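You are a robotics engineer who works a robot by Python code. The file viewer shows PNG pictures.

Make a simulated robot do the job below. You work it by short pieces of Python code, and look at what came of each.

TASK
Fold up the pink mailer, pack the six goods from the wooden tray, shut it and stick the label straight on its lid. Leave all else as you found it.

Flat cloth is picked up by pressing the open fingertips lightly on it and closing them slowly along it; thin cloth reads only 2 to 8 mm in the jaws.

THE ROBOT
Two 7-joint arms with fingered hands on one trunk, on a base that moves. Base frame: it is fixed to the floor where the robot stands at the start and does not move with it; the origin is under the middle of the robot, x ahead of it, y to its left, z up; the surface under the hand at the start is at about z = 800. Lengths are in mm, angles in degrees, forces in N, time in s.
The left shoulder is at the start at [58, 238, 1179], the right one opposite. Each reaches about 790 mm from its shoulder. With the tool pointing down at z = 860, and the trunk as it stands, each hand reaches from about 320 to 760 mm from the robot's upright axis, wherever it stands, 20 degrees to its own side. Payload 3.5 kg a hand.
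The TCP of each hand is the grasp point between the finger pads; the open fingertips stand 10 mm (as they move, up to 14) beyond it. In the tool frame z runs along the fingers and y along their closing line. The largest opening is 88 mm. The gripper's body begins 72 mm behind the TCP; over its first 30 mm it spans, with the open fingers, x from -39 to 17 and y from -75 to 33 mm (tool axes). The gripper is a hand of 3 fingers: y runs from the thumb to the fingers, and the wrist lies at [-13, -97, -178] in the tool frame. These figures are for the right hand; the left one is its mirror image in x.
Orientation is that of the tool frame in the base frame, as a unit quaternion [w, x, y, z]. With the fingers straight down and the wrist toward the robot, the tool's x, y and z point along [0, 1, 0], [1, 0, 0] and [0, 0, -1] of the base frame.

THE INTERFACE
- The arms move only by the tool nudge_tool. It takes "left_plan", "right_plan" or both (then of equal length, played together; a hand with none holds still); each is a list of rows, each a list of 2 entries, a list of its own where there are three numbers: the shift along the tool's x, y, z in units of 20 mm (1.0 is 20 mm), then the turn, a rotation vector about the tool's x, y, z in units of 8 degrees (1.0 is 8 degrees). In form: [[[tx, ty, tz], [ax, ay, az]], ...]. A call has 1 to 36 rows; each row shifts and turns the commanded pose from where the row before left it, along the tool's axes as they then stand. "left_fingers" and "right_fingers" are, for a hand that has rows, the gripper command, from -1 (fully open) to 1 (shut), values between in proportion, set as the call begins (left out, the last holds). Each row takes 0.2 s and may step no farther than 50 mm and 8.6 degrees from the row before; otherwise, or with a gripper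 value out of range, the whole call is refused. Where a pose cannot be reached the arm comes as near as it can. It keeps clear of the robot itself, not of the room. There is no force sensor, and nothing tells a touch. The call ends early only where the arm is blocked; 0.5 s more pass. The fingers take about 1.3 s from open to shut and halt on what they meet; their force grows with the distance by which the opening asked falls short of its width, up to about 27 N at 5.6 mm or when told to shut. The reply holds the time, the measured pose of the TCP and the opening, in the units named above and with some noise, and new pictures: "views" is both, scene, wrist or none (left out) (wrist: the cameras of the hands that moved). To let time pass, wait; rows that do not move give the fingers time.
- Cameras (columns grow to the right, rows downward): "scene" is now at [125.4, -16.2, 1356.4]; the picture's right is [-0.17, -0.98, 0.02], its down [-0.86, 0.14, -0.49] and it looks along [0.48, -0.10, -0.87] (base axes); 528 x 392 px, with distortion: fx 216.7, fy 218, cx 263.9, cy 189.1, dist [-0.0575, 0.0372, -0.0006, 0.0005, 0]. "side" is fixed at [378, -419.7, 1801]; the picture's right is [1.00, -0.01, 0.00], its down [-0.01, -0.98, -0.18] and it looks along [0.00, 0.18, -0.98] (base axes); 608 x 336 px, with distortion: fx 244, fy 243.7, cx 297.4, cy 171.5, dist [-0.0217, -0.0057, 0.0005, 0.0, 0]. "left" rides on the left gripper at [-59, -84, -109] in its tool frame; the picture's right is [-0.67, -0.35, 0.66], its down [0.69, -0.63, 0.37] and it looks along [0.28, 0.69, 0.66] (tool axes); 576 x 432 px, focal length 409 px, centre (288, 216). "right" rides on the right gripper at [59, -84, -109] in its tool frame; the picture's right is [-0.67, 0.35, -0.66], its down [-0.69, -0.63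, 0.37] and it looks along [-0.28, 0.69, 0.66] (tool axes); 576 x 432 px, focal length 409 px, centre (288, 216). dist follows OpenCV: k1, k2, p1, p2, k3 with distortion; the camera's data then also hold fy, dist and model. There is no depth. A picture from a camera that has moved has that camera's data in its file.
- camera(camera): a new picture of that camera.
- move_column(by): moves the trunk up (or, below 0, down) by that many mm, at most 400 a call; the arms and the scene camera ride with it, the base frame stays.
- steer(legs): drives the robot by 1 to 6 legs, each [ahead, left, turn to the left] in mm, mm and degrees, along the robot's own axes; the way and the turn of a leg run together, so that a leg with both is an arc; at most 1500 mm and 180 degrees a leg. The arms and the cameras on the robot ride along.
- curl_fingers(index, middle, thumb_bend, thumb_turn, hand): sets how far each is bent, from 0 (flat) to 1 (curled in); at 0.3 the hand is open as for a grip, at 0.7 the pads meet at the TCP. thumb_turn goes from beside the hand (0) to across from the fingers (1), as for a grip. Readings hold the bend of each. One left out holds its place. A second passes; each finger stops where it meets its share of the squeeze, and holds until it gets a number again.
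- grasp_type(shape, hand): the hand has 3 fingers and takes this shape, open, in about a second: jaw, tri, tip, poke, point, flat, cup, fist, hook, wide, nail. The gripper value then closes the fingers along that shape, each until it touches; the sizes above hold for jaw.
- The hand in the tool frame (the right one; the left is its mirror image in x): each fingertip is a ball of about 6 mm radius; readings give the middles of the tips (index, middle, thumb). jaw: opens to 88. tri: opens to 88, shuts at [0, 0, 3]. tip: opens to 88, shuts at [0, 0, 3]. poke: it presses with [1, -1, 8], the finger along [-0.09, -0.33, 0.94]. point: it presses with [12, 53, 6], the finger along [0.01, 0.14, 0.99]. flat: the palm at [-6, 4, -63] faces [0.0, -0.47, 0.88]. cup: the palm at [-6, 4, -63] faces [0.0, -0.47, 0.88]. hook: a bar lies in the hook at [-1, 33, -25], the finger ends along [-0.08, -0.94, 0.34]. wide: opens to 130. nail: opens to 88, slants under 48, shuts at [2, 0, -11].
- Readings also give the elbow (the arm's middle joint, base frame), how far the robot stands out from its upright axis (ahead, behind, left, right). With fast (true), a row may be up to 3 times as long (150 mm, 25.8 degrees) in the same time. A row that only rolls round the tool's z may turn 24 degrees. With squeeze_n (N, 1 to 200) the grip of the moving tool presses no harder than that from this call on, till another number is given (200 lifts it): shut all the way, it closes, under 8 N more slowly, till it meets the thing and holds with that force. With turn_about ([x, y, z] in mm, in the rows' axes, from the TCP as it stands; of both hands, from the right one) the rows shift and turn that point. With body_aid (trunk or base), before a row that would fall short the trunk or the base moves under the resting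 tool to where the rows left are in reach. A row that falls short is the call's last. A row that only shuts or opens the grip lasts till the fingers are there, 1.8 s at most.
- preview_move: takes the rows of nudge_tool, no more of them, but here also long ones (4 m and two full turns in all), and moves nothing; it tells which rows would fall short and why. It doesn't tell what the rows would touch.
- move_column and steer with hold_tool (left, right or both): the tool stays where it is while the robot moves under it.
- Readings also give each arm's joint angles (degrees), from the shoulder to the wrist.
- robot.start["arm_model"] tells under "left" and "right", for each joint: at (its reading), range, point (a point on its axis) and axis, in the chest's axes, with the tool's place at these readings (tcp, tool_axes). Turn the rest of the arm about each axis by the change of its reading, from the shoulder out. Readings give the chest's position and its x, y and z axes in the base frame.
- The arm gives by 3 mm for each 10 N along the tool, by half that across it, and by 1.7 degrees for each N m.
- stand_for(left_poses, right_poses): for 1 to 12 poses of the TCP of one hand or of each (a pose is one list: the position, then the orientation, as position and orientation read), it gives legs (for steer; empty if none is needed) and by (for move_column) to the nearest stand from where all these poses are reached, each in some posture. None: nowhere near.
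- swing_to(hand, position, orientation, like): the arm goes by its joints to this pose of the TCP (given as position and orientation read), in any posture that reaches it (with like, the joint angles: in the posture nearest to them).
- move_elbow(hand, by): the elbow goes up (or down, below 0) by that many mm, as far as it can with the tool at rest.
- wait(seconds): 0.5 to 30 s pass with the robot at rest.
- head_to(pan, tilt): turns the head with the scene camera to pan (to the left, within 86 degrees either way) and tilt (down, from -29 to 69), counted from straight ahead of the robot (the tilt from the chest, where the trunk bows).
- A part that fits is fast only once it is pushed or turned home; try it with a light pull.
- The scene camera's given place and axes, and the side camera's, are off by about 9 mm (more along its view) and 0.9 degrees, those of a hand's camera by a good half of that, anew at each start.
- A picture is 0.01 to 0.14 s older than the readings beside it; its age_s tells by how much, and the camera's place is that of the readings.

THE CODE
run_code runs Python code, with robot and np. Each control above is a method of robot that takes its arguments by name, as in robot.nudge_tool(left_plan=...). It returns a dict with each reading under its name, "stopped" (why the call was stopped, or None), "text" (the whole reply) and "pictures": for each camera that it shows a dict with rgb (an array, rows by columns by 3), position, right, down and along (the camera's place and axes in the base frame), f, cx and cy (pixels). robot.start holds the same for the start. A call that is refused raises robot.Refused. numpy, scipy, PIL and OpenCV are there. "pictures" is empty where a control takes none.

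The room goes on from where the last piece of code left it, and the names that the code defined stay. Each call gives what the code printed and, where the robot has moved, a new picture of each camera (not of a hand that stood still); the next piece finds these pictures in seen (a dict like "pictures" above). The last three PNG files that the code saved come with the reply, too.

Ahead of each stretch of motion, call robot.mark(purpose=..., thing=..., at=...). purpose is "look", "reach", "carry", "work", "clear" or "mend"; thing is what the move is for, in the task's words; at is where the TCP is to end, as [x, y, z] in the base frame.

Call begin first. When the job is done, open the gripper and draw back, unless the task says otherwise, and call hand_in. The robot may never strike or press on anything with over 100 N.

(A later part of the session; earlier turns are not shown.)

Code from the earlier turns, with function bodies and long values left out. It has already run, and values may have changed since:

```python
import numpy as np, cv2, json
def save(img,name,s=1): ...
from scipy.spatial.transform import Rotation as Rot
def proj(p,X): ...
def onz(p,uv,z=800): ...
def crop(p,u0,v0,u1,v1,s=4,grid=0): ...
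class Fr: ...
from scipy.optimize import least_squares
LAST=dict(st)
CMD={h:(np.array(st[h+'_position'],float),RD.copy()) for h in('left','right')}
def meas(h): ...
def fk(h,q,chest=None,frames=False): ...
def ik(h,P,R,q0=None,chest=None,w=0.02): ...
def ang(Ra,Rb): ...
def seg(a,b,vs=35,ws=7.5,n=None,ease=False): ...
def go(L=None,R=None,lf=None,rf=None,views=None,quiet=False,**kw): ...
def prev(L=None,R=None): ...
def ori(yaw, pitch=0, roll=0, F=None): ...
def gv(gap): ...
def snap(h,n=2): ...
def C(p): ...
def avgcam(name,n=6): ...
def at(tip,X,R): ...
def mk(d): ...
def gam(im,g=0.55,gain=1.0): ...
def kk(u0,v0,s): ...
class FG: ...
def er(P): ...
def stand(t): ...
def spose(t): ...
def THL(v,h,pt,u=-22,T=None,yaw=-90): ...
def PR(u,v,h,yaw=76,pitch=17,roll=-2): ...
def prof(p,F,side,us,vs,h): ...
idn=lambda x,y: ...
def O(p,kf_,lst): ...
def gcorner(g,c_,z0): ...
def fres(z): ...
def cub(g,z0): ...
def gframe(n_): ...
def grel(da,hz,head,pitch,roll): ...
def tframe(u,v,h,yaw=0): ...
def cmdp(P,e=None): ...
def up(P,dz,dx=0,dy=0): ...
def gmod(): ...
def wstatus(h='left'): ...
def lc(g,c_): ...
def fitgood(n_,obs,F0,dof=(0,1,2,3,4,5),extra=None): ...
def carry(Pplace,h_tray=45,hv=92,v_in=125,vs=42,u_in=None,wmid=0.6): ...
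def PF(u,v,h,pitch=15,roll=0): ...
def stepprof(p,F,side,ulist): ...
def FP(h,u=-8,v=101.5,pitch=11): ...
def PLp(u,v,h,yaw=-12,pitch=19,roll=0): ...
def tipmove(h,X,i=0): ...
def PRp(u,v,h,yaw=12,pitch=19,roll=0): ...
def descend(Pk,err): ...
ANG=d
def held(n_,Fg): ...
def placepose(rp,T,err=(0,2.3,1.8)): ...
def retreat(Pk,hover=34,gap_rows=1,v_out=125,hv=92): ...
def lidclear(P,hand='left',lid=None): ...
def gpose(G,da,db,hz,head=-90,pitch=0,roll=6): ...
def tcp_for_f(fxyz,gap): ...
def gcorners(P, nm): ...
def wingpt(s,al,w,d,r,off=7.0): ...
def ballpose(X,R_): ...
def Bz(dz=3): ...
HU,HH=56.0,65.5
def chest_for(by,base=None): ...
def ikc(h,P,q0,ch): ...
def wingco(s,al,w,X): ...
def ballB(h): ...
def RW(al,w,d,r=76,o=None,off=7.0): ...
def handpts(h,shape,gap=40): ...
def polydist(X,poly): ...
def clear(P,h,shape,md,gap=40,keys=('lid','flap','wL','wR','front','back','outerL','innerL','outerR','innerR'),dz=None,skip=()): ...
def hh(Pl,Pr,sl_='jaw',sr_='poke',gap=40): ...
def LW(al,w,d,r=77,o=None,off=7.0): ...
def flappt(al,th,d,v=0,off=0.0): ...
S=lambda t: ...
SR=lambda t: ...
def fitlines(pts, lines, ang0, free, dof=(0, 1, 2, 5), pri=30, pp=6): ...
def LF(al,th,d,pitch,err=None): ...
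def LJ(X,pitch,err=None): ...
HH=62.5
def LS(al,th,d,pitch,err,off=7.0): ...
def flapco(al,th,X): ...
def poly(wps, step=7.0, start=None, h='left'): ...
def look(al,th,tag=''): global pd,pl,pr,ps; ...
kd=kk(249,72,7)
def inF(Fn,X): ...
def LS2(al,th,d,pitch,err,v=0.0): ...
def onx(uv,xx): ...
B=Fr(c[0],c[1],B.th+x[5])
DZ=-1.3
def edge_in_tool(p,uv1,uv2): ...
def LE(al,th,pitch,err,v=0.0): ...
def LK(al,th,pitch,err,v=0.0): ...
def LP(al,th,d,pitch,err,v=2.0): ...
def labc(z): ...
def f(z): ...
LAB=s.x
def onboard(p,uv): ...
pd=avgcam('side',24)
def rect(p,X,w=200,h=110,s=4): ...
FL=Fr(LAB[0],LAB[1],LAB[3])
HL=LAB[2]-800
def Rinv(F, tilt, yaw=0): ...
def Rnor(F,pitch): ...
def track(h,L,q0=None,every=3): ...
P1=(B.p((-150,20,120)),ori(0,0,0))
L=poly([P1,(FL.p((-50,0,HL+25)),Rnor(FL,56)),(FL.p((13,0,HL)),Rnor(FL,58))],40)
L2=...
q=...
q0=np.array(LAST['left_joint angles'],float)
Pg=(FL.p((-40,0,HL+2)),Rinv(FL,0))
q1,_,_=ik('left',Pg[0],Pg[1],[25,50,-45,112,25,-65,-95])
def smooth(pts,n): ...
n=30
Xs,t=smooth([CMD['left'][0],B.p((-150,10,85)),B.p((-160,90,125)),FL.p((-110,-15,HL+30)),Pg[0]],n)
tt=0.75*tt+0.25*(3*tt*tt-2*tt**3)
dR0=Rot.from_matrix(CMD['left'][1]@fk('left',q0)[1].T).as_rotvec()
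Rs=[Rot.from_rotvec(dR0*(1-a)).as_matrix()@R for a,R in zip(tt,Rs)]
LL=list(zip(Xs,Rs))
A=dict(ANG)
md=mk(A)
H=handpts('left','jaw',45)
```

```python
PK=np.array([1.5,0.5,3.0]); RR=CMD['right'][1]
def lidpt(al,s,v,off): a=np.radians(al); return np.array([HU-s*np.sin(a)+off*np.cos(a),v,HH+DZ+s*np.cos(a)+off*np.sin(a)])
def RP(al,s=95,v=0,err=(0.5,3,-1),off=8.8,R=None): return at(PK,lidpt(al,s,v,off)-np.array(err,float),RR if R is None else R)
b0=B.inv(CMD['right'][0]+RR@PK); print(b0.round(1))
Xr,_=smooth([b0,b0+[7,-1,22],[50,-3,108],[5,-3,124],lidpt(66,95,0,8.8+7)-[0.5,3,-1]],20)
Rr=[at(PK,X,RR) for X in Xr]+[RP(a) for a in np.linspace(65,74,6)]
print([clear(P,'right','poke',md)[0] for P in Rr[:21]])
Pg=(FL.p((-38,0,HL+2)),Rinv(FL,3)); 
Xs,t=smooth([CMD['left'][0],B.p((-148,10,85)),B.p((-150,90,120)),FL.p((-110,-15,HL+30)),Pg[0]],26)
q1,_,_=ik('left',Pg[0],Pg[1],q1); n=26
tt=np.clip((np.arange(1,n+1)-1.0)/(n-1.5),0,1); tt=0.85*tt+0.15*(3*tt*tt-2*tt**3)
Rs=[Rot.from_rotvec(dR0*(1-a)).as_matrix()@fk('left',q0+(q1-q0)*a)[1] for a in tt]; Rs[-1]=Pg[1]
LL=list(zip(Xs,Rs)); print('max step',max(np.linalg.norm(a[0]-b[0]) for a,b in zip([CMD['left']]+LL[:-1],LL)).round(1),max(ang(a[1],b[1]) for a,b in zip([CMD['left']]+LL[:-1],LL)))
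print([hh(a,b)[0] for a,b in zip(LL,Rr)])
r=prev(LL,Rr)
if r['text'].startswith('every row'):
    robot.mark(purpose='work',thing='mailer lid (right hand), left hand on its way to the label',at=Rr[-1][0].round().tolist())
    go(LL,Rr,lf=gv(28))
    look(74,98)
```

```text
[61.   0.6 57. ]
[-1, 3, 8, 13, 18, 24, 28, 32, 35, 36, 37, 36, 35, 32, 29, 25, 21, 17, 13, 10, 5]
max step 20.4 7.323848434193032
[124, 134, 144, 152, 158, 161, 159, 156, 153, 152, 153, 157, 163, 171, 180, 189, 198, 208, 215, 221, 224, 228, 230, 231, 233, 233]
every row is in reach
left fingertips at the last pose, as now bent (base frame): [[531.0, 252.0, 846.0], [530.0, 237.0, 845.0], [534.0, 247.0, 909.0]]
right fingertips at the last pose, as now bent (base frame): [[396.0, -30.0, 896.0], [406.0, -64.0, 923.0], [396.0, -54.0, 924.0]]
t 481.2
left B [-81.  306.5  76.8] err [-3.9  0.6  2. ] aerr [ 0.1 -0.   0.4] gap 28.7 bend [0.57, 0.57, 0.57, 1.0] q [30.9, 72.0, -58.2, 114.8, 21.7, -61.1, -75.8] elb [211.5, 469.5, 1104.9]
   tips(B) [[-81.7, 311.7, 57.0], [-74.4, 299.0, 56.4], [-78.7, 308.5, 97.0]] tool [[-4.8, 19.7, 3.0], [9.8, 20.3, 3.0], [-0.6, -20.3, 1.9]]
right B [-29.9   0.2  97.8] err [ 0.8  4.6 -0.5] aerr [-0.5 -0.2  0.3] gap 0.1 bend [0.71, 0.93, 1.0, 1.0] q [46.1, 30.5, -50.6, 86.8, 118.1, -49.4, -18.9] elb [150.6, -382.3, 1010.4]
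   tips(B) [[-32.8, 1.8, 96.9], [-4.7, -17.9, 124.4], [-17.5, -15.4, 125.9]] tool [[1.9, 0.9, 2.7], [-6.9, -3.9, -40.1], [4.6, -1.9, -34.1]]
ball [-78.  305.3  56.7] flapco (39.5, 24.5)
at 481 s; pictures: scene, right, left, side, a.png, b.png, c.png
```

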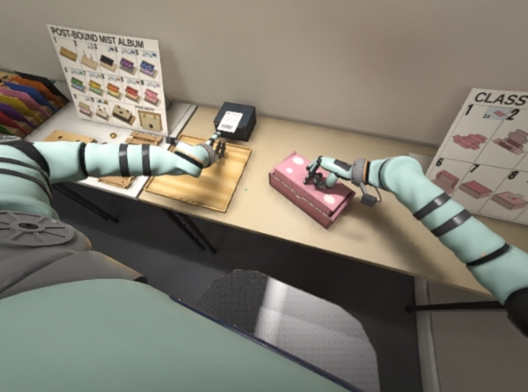

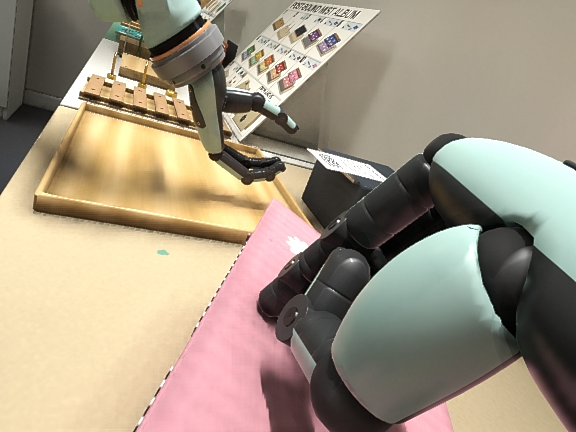

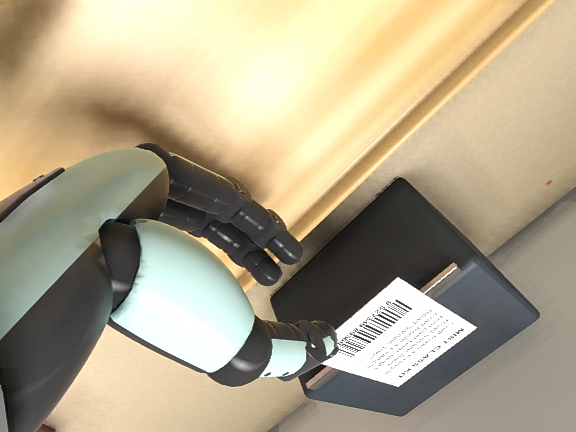

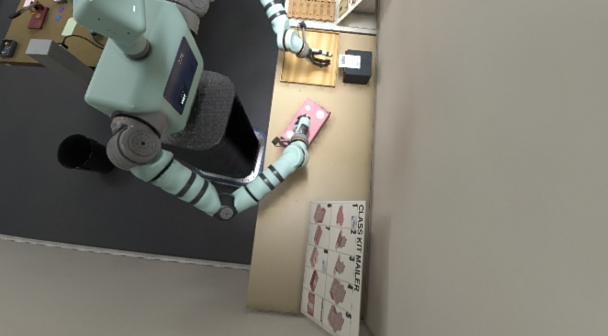

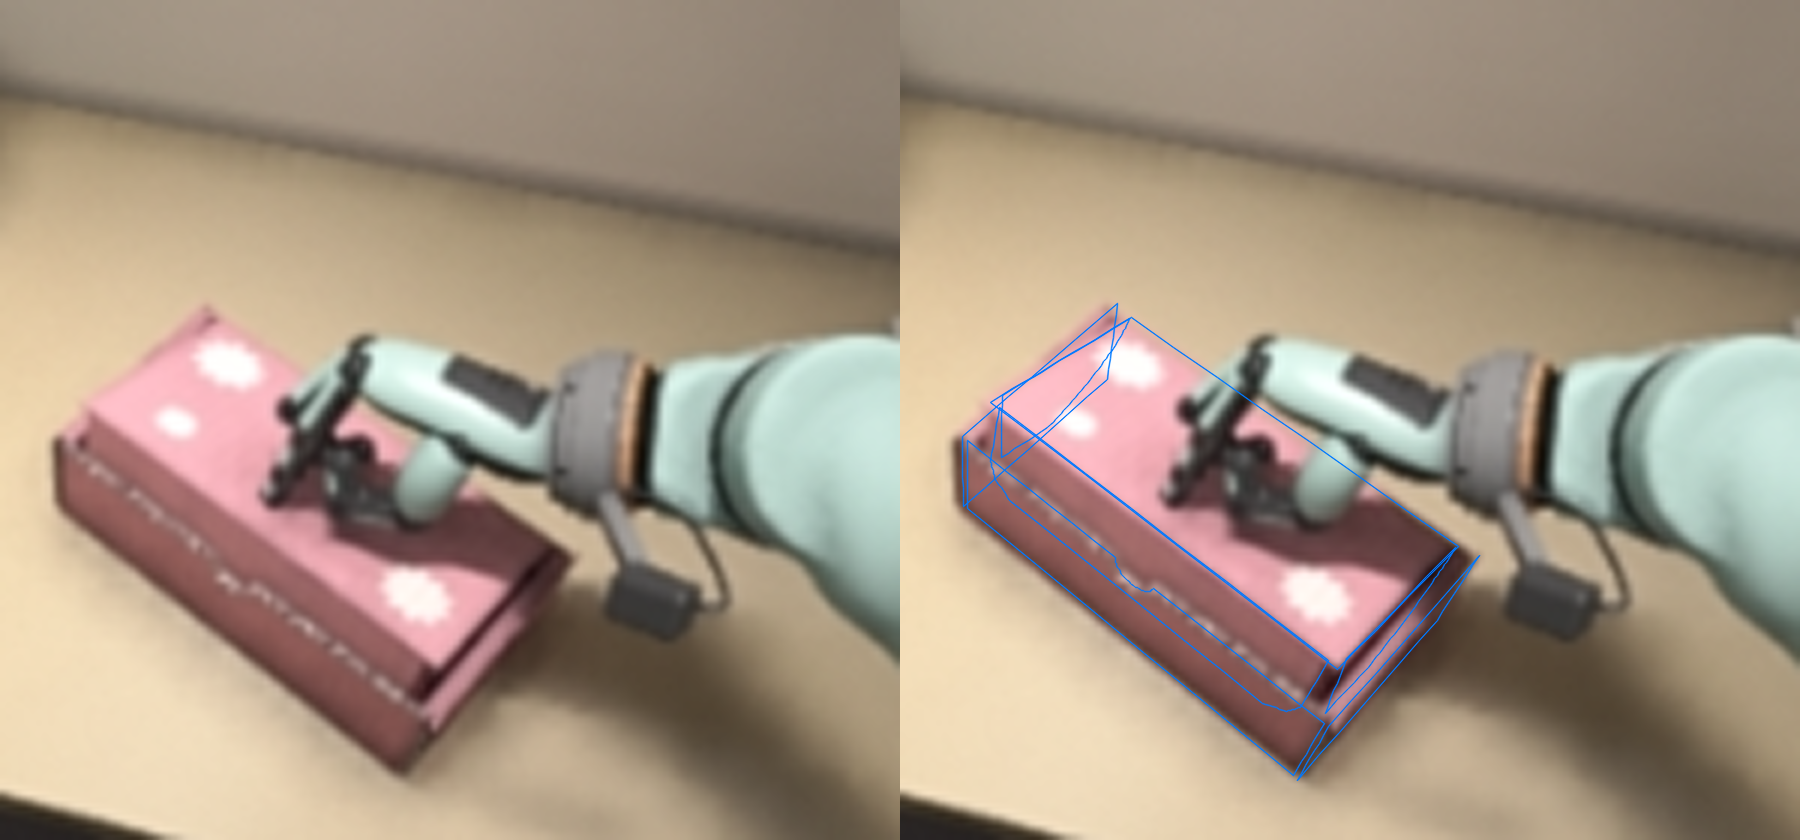

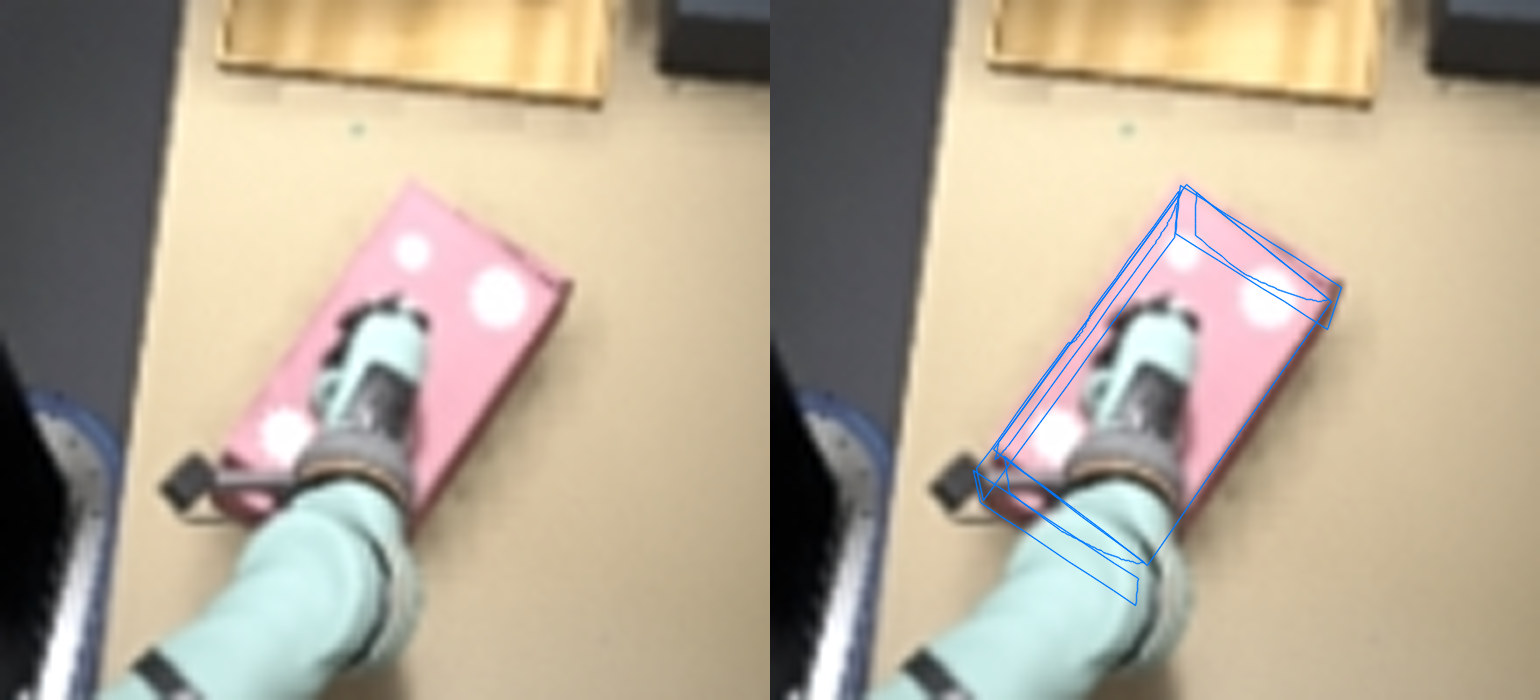

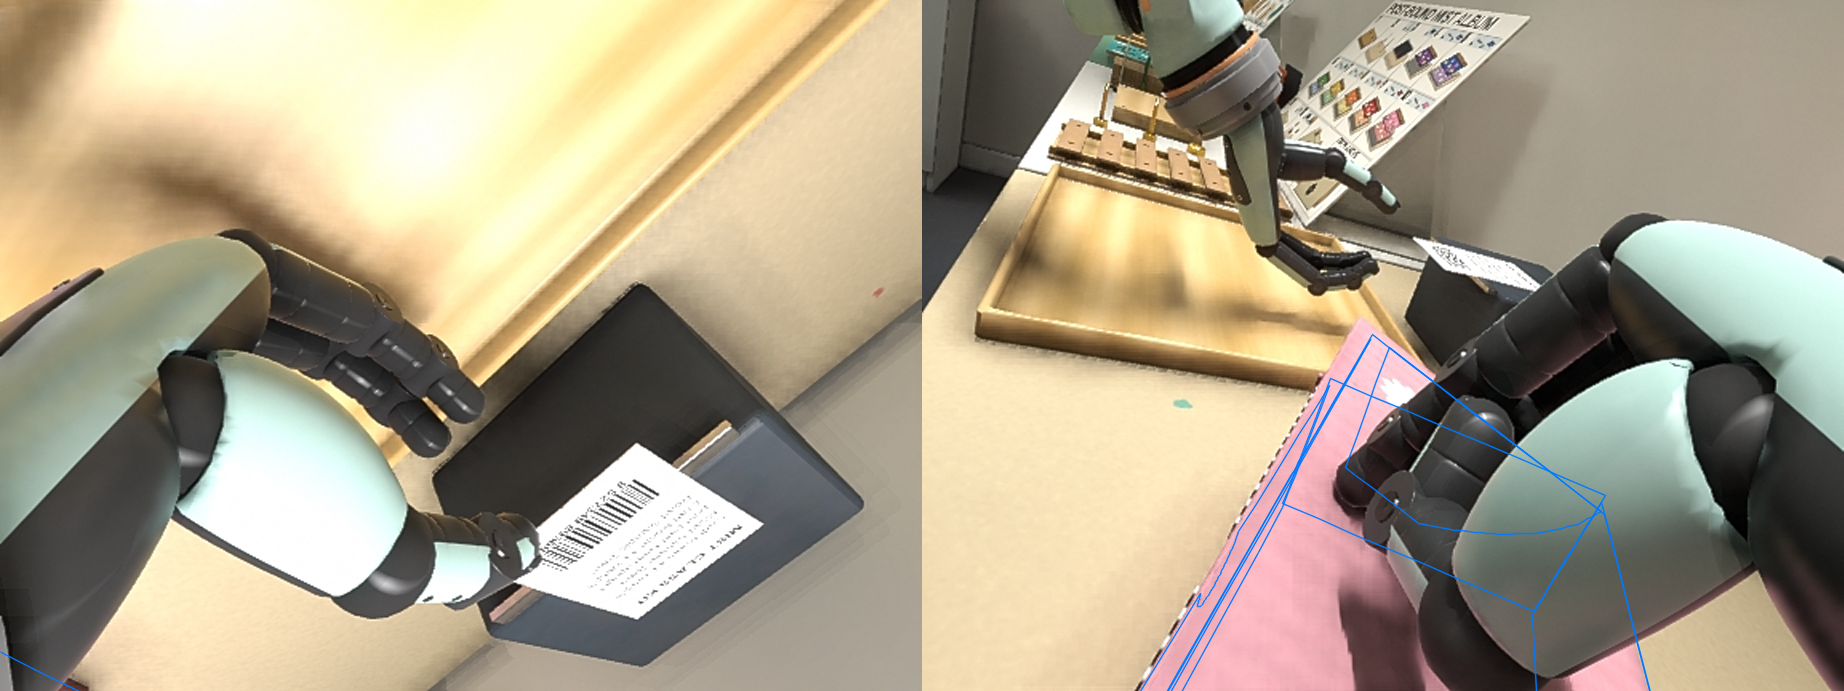

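```python
robot.mark(purpose='work',thing='mailer lid',at=RP(90)[0].round().tolist())
a0=74
for a1 in(83,89):
    go(None,[RP(a) for a in np.linspace(a0,a1,int((a1-a0)/2.2)+1)[1:]]); a0=a1
    ez=(meas('right')[0]-CMD['right'][0])[2]
    if ez>3: print('resistance',ez); break
look(a0,91)
```

```text
t 482.4
right B [-33.6  -1.1  83.1] err [ 1.4  3.4 -0.8] aerr [-0.5 -0.2  0.3] gap 0.1 bend [0.71, 0.93, 1.0, 1.0] q [44.5, 29.4, -50.6, 85.6, 117.8, -49.2, -21.2] elb [144.8, -377.8, 999.8]
   tips(B) [[-36.0, -1.0, 82.6], [-8.4, -19.1, 109.7], [-21.2, -16.6, 111.2]] tool [[1.8, -0.3, 1.6], [-6.9, -3.9, -40.1], [4.6, -1.9, -34.1]]
t 483.3
right B [-36.8   0.2  72. ] err [-0.2  4.6 -2.1] aerr [-0.5 -0.2  0.3] gap 0.1 bend [0.73, 0.93, 1.0, 1.0] q [43.5, 28.5, -50.6, 84.6, 117.6, -49.1, -22.7] elb [140.0, -374.3, 995.0]
   tips(B) [[-40.0, -2.6, 71.8], [-11.6, -17.9, 98.6], [-24.4, -15.4, 100.1]] tool [[3.1, -2.8, 0.6], [-6.9, -3.9, -40.1], [4.6, -1.9, -34.1]]
ball [-78.1 305.4  56.6] flapco (7.8, 25.6)
at 483 s; pictures: scene, right, side, a.png, b.png, c.png
```

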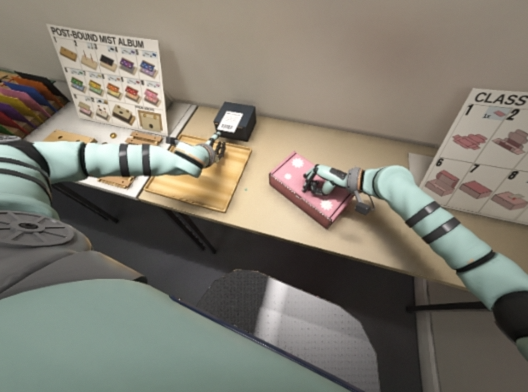

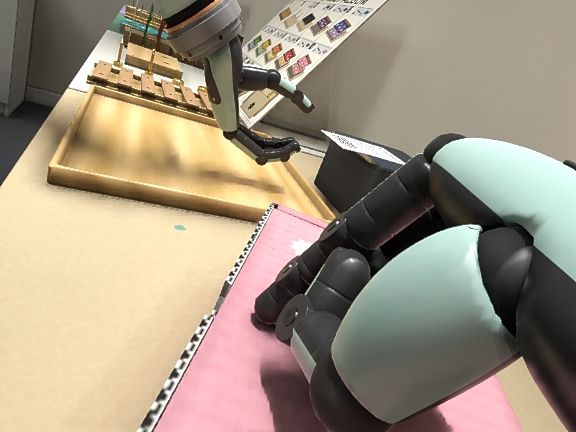

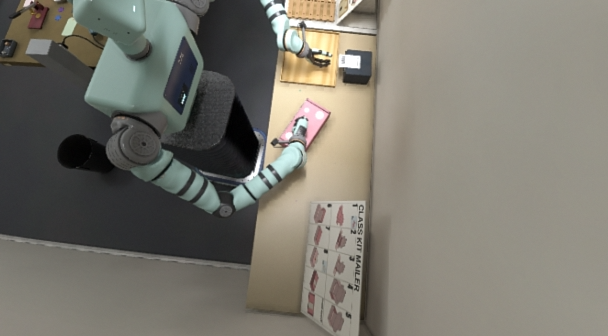

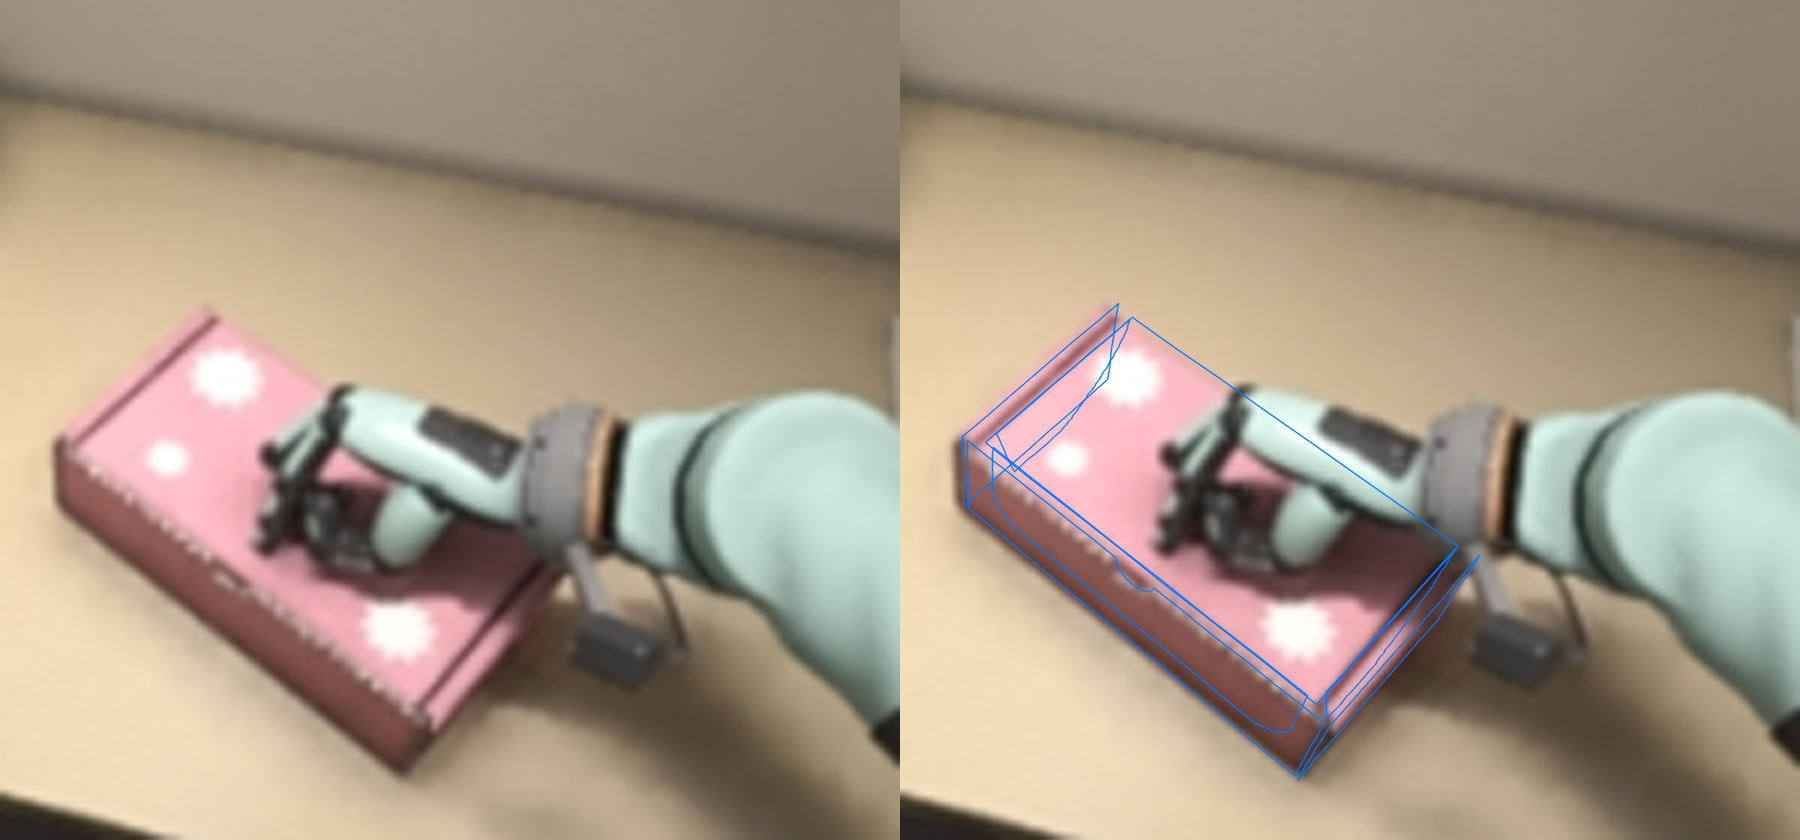

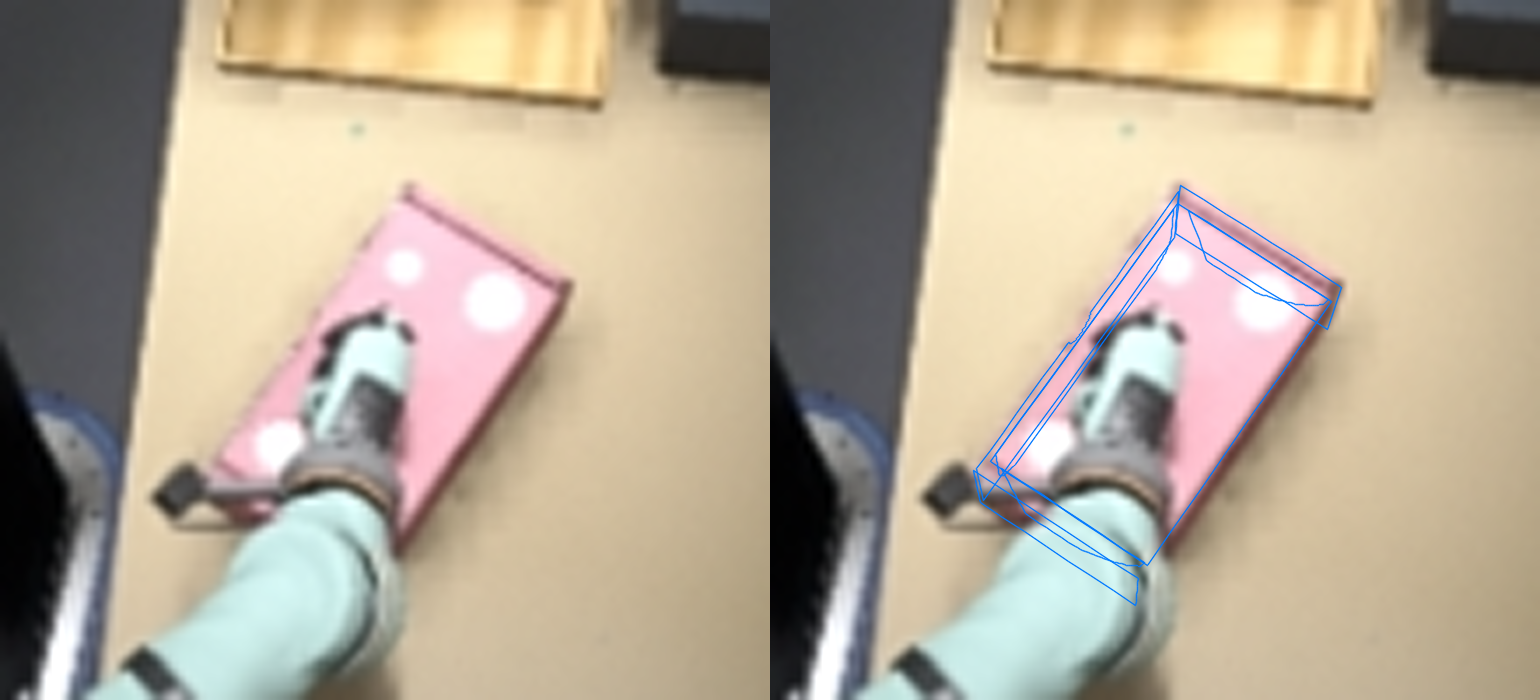

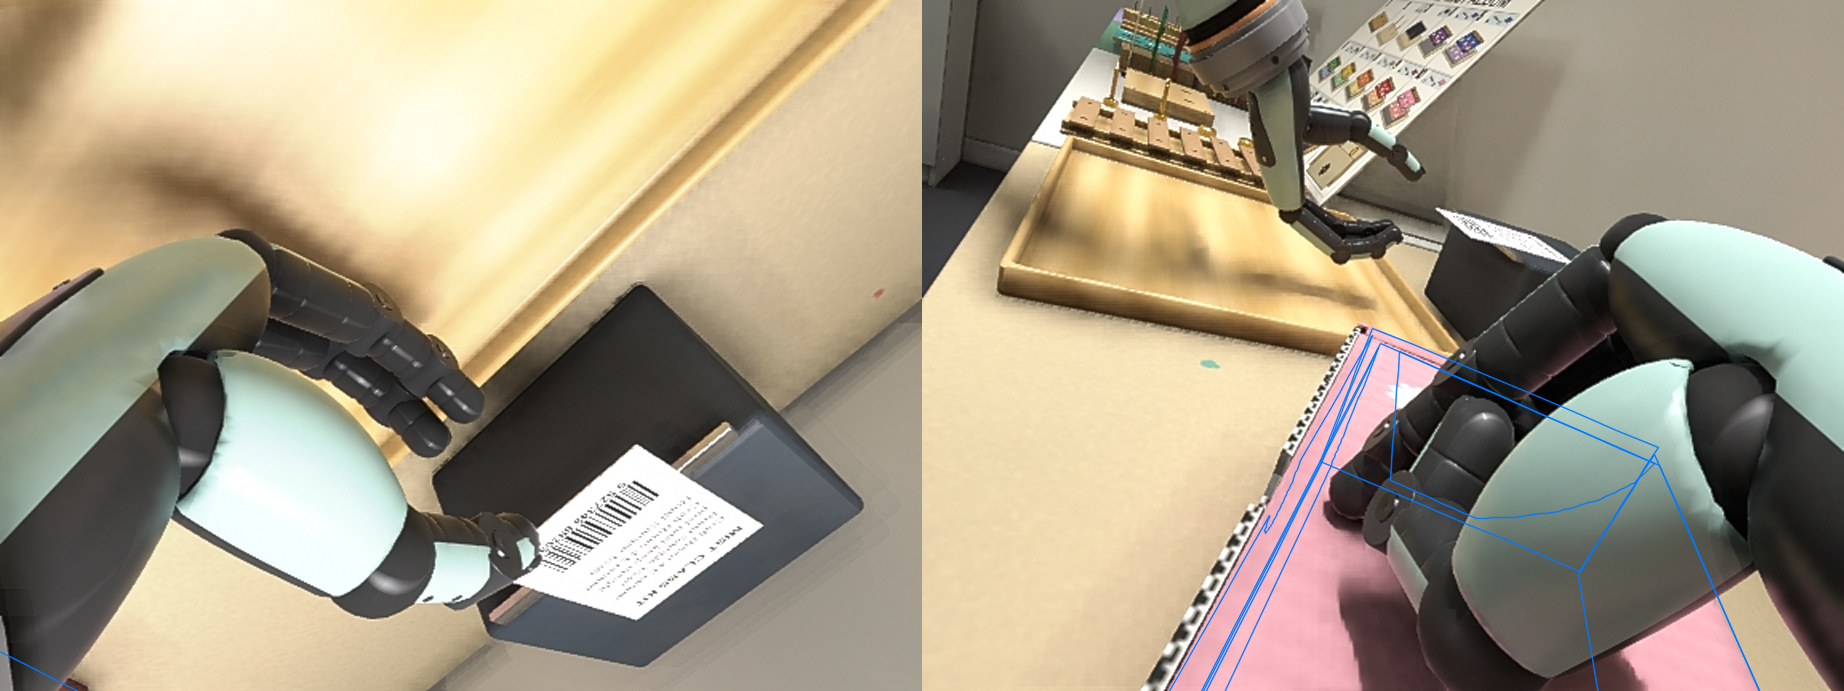

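```python
go(None,[RP(a) for a in (90.3,91.5,92.2)])
pr=snap('right',3); save(gam(crop(pr,130,180,340,432,4),0.8),'a.png')
pl=snap('left',4); save(crop(pl,290,250,500,420,6),'b.png')
ps=avgcam('scene',4); save(crop(ps,260,140,370,240,9),'c.png')
```

```text
t 484.4
right B [-36.8  -1.6  68.2] err [ 0.2  2.9 -0.6] aerr [-0.5 -0.2  0.3] gap 0.1 bend [0.72, 0.93, 1.0, 1.0] q [43.0, 28.1, -50.5, 83.9, 117.8, -49.3, -23.6] elb [141.4, -373.0, 991.4]
   tips(B) [[-40.1, -4.7, 67.4], [-11.6, -19.6, 94.8], [-24.7, -18.5, 95.8]] tool [[2.9, -3.4, 1.0], [-6.9, -3.9, -40.1], [4.8, -3.4, -34.1]]
at 484 s; pictures: scene, right, side, a.png, b.png, c.png
```

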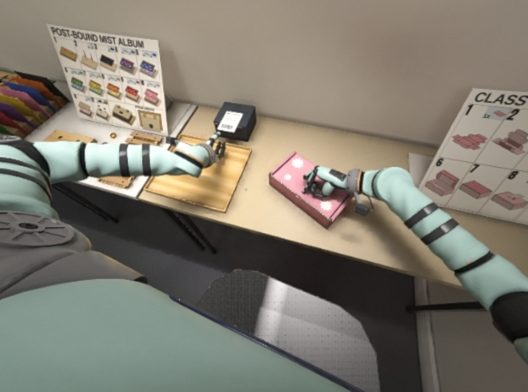

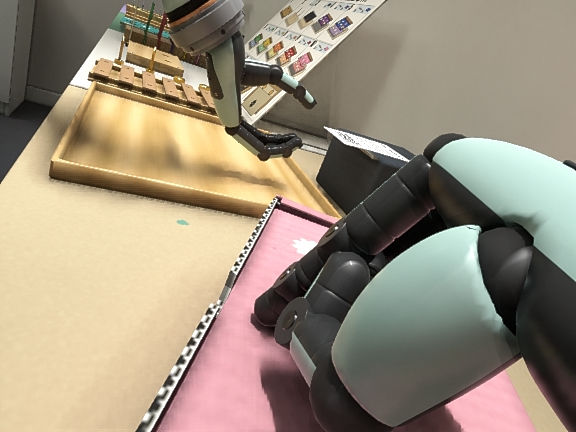

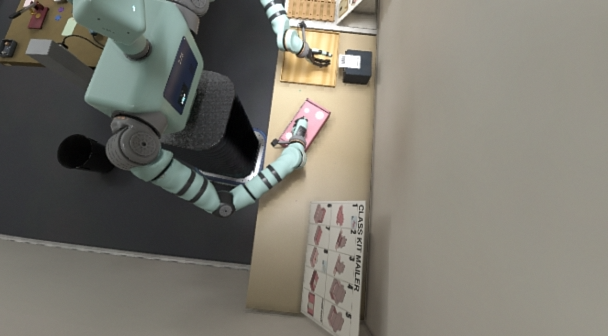

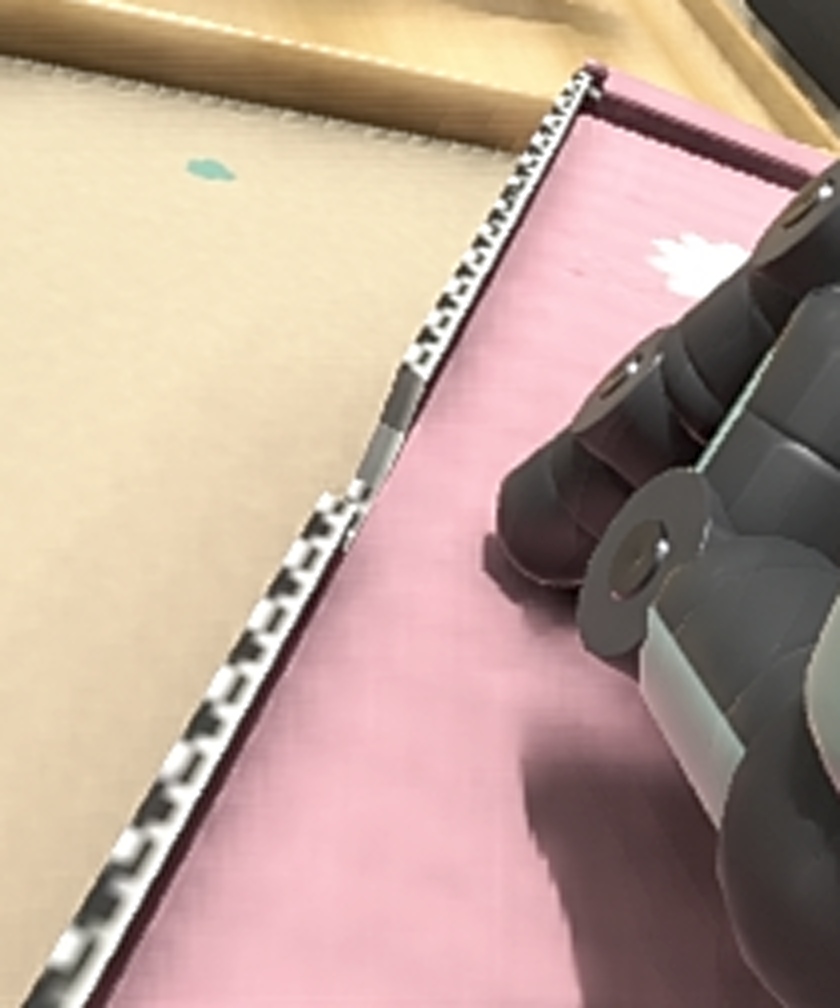

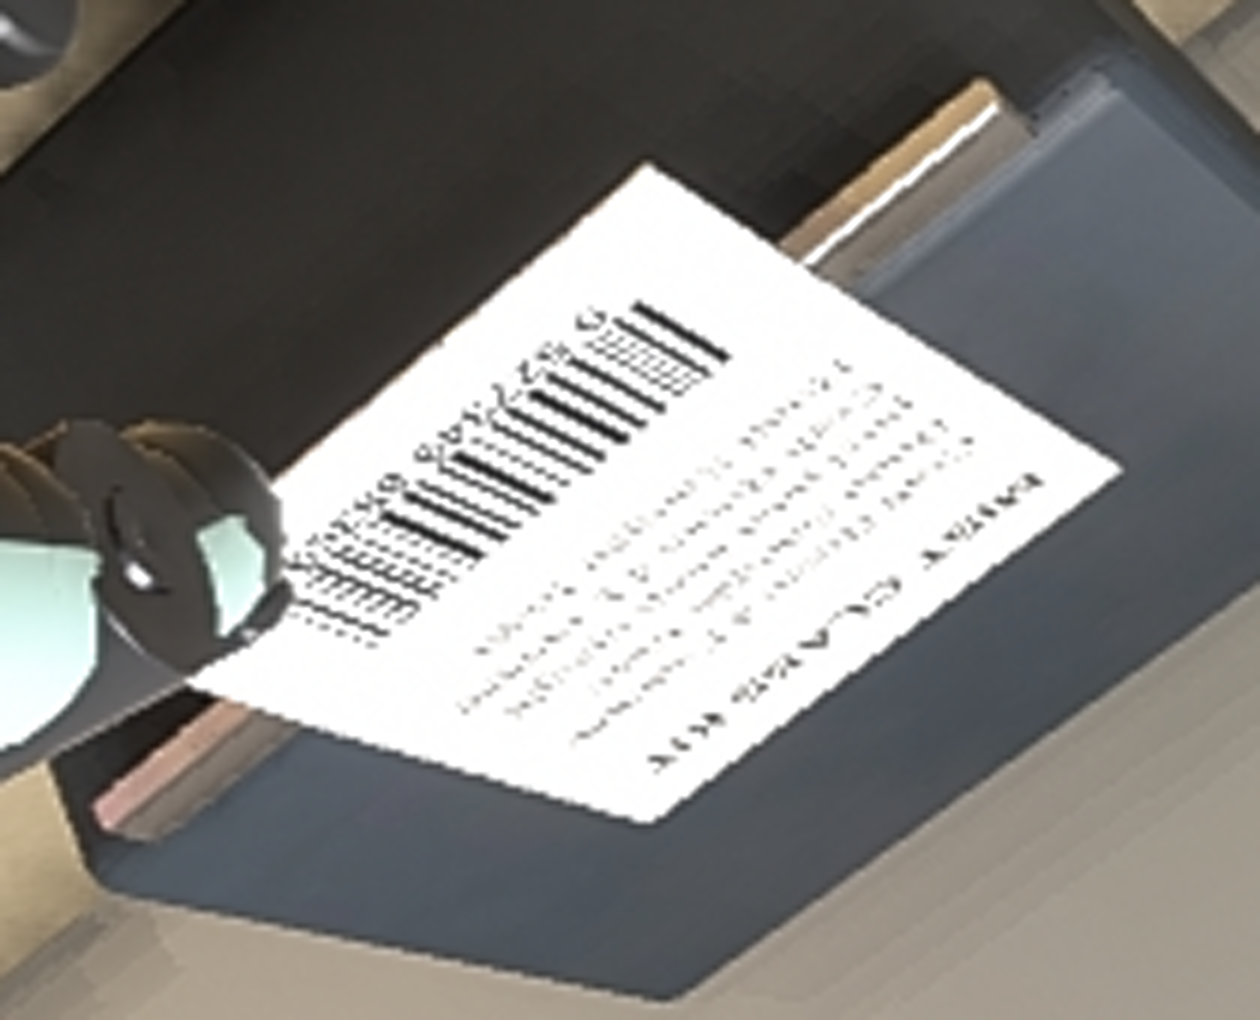

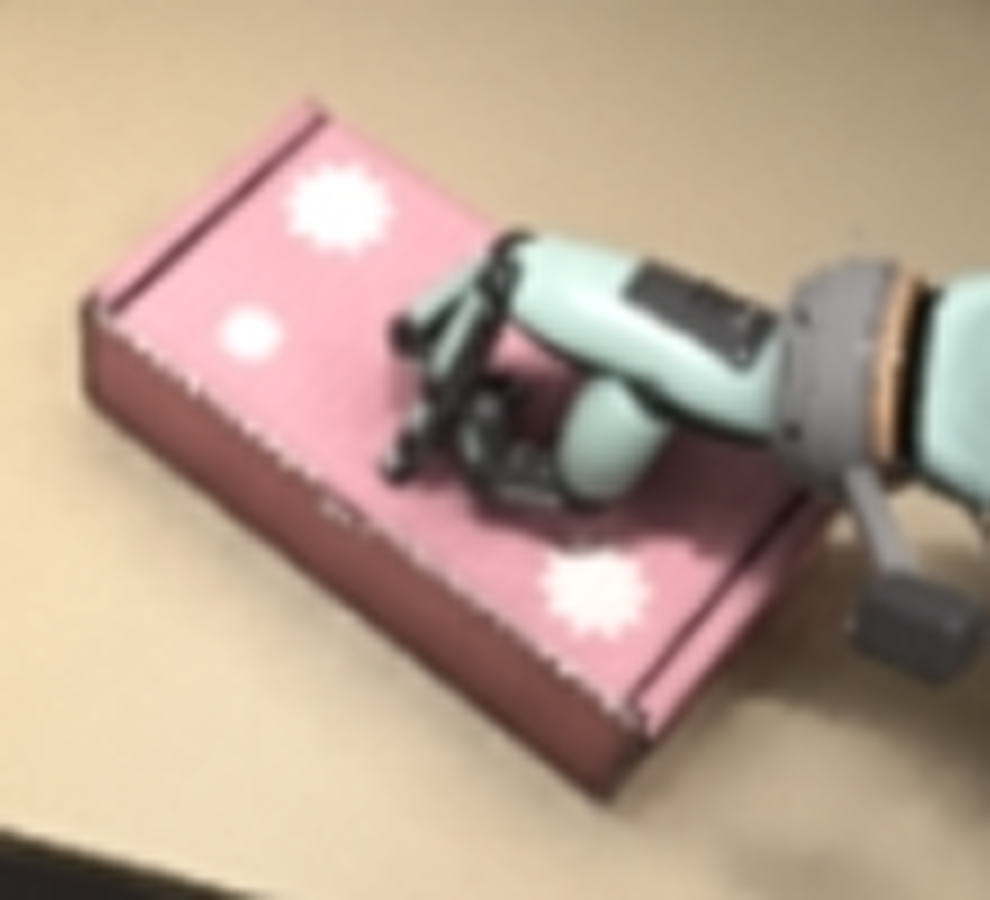

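```python
kb=kk(290,250,6)
def dline(p,uv,A_,B_):
    a,b=proj(C(p),np.array([A_,B_])); e=(b-a)/np.linalg.norm(b-a); return e[0]*(uv[1]-a[1])-e[1]*(uv[0]-a[0])
def f(z):
    P=labc(z); o=[]
    for k,uv in(('nl',kb(648,162)),('fl',kb(1124,468)),('fr',kb(652,826))): o+=list((proj(C(pl),P[k])[0]-np.array(uv))/0.7)
    o+=[dline(pl,kb(190,682),P['nr'],P['fr'])/0.7,dline(pl,kb(280,478),P['nl'],P['nr'])/0.7]
    return np.r_[o,(z[4]-91.5)/1.5,(z[5]-60)/0.7,(z[2]-872.8)/2]
s=least_squares(f,LAB); LAB2=s.x; print(LAB.round(1),LAB2.round(1),s.fun.round(1))
FL2=Fr(LAB2[0],LAB2[1],LAB2[3])
for n,uv in(('bar front top L',kb(995,103)),('bar front bottom L',kb(980,78)),('bar front top R',kb(100,825)),('top front L',kb(1105,85))): print(n,FL2.inv(onz(C(pl),uv,LAB2[2]-1)[0]).round(1))
p,Rm=meas('left'); print(FL2.inv(p).round(1),FL2.inv(CMD['left'][0]).round(1),[FL2.inv(p+Rm@np.array(t)).round(1) for t in LAST['left_fingertips']])
# flowers on the lid
for uv in((286,444),(499,301),(409,264)): print(B.inv(onz(C(pd),kd(*uv),865)[0]).round())
```

```text
[569.6 241.2 872.8  -5.3  92.3  59.7] [570.4 239.3 875.7  -5.8  93.1  60. ] [ 0.5  0.6 -0.   0.1 -0.3 -1.3 -0.5 -0.4  1.   0.1  1.4]
bar front top L [25.8 49.  74.7]
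bar front bottom L [21.5 49.8 74.7]
bar front top R [ 25.6 -49.7  74.7]
top front L [34.3 55.6 74.7]
[-42.2   4.   76.7] [-39.    1.4  74.8] [array([-40.3,   8.8,  56.9]), array([-40.1,  -5.8,  56.3]), array([-39.3,   4.7,  96.9])]
[-26. -68.  65.]
[27. 75. 65.]
[-29.  64.  65.]
at 484 s; pictures: none, as the robot has not moved
```

```python
b0=B.inv(CMD['right'][0]+RR@PK)
Xr,_=smooth([b0,b0+[4,-1,18],[5,-12,108],[70,-28,112]],10); Rr=[at(PK,X,RR) for X in Xr]
Pg=(FL2.p((11.8,-2.2,73.7)),Rinv(FL2,2)); L=seg(CMD['left'],Pg,n=10)
r=prev(L,Rr)
robot.mark(purpose='reach',thing='label',at=Pg[0].round().tolist())
go(L,Rr)
p,Rm=meas('left'); print(FL2.inv(p).round(1),[FL2.inv(p+Rm@np.array(t)).round(1) for t in LAST['left_fingertips']])
pr=snap('right',4); pl=snap('left',4); ps=avgcam('scene',6); pd=avgcam('side',6)
uv=proj(C(pr),FL2.p((10,0,75)))[0].astype(int); print(uv)
u0=max(uv[0]-70,0); v0=max(uv[1]-55,0)
save(gam(crop(pr,u0,v0,u0+140,v0+110,8),0.6),'a.png'); kr=kk(u0,v0,8)
save(crop(pl,0,0,576,432,2),'b.png')
save(np.hstack([crop(ps,260,140,370,240,8),crop(pd,262,85,347,165,10)]),'c.png')
```

```text
every row is in reach
left fingertips at the last pose, as now bent (base frame): [[582.0, 243.0, 855.0], [581.0, 229.0, 855.0], [582.0, 238.0, 896.0]]
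right fingertips at the last pose, as now bent (base frame): [[462.0, -115.0, 911.0], [477.0, -143.0, 939.0], [467.0, -134.0, 940.0]]
t 487.5
left B [-33.8 328.2  75.8] err [-3.   0.9  2.1] aerr [-0.1  0.3  0.5] gap 28.7 bend [0.57, 0.57, 0.57, 1.0] q [37.4, 67.0, -59.7, 103.8, 24.1, -55.6, -81.9] elb [239.4, 450.4, 1092.4]
   tips(B) [[-34.3, 333.5, 56.0], [-27.2, 320.8, 55.4], [-31.8, 330.0, 96.0]] tool [[-4.8, 19.7, 3.0], [9.8, 20.3, 3.0], [-0.6, -20.3, 1.9]]
right B [ 75.6 -24.6 112.2] err [ 2.9  4.9 -1.2] aerr [-0.5 -0.2  0.3] gap 0.1 bend [0.71, 0.93, 1.0, 1.0] q [52.5, 29.1, -42.1, 65.1, 134.7, -68.2, -28.3] elb [177.6, -376.9, 1034.7]
   tips(B) [[72.7, -25.1, 111.1], [100.8, -42.6, 138.8], [87.7, -41.5, 139.8]] tool [[2.1, -1.1, 2.1], [-6.9, -3.9, -40.1], [4.8, -3.4, -34.1]]
[ 9.6  0.  75.8] [array([11.8,  4.9, 56. ]), array([11.9, -9.7, 55.4]), array([12.4,  0.6, 96. ])]
[241 133]
at 487 s; pictures: scene, right, left, side, a.png, b.png, c.png
```

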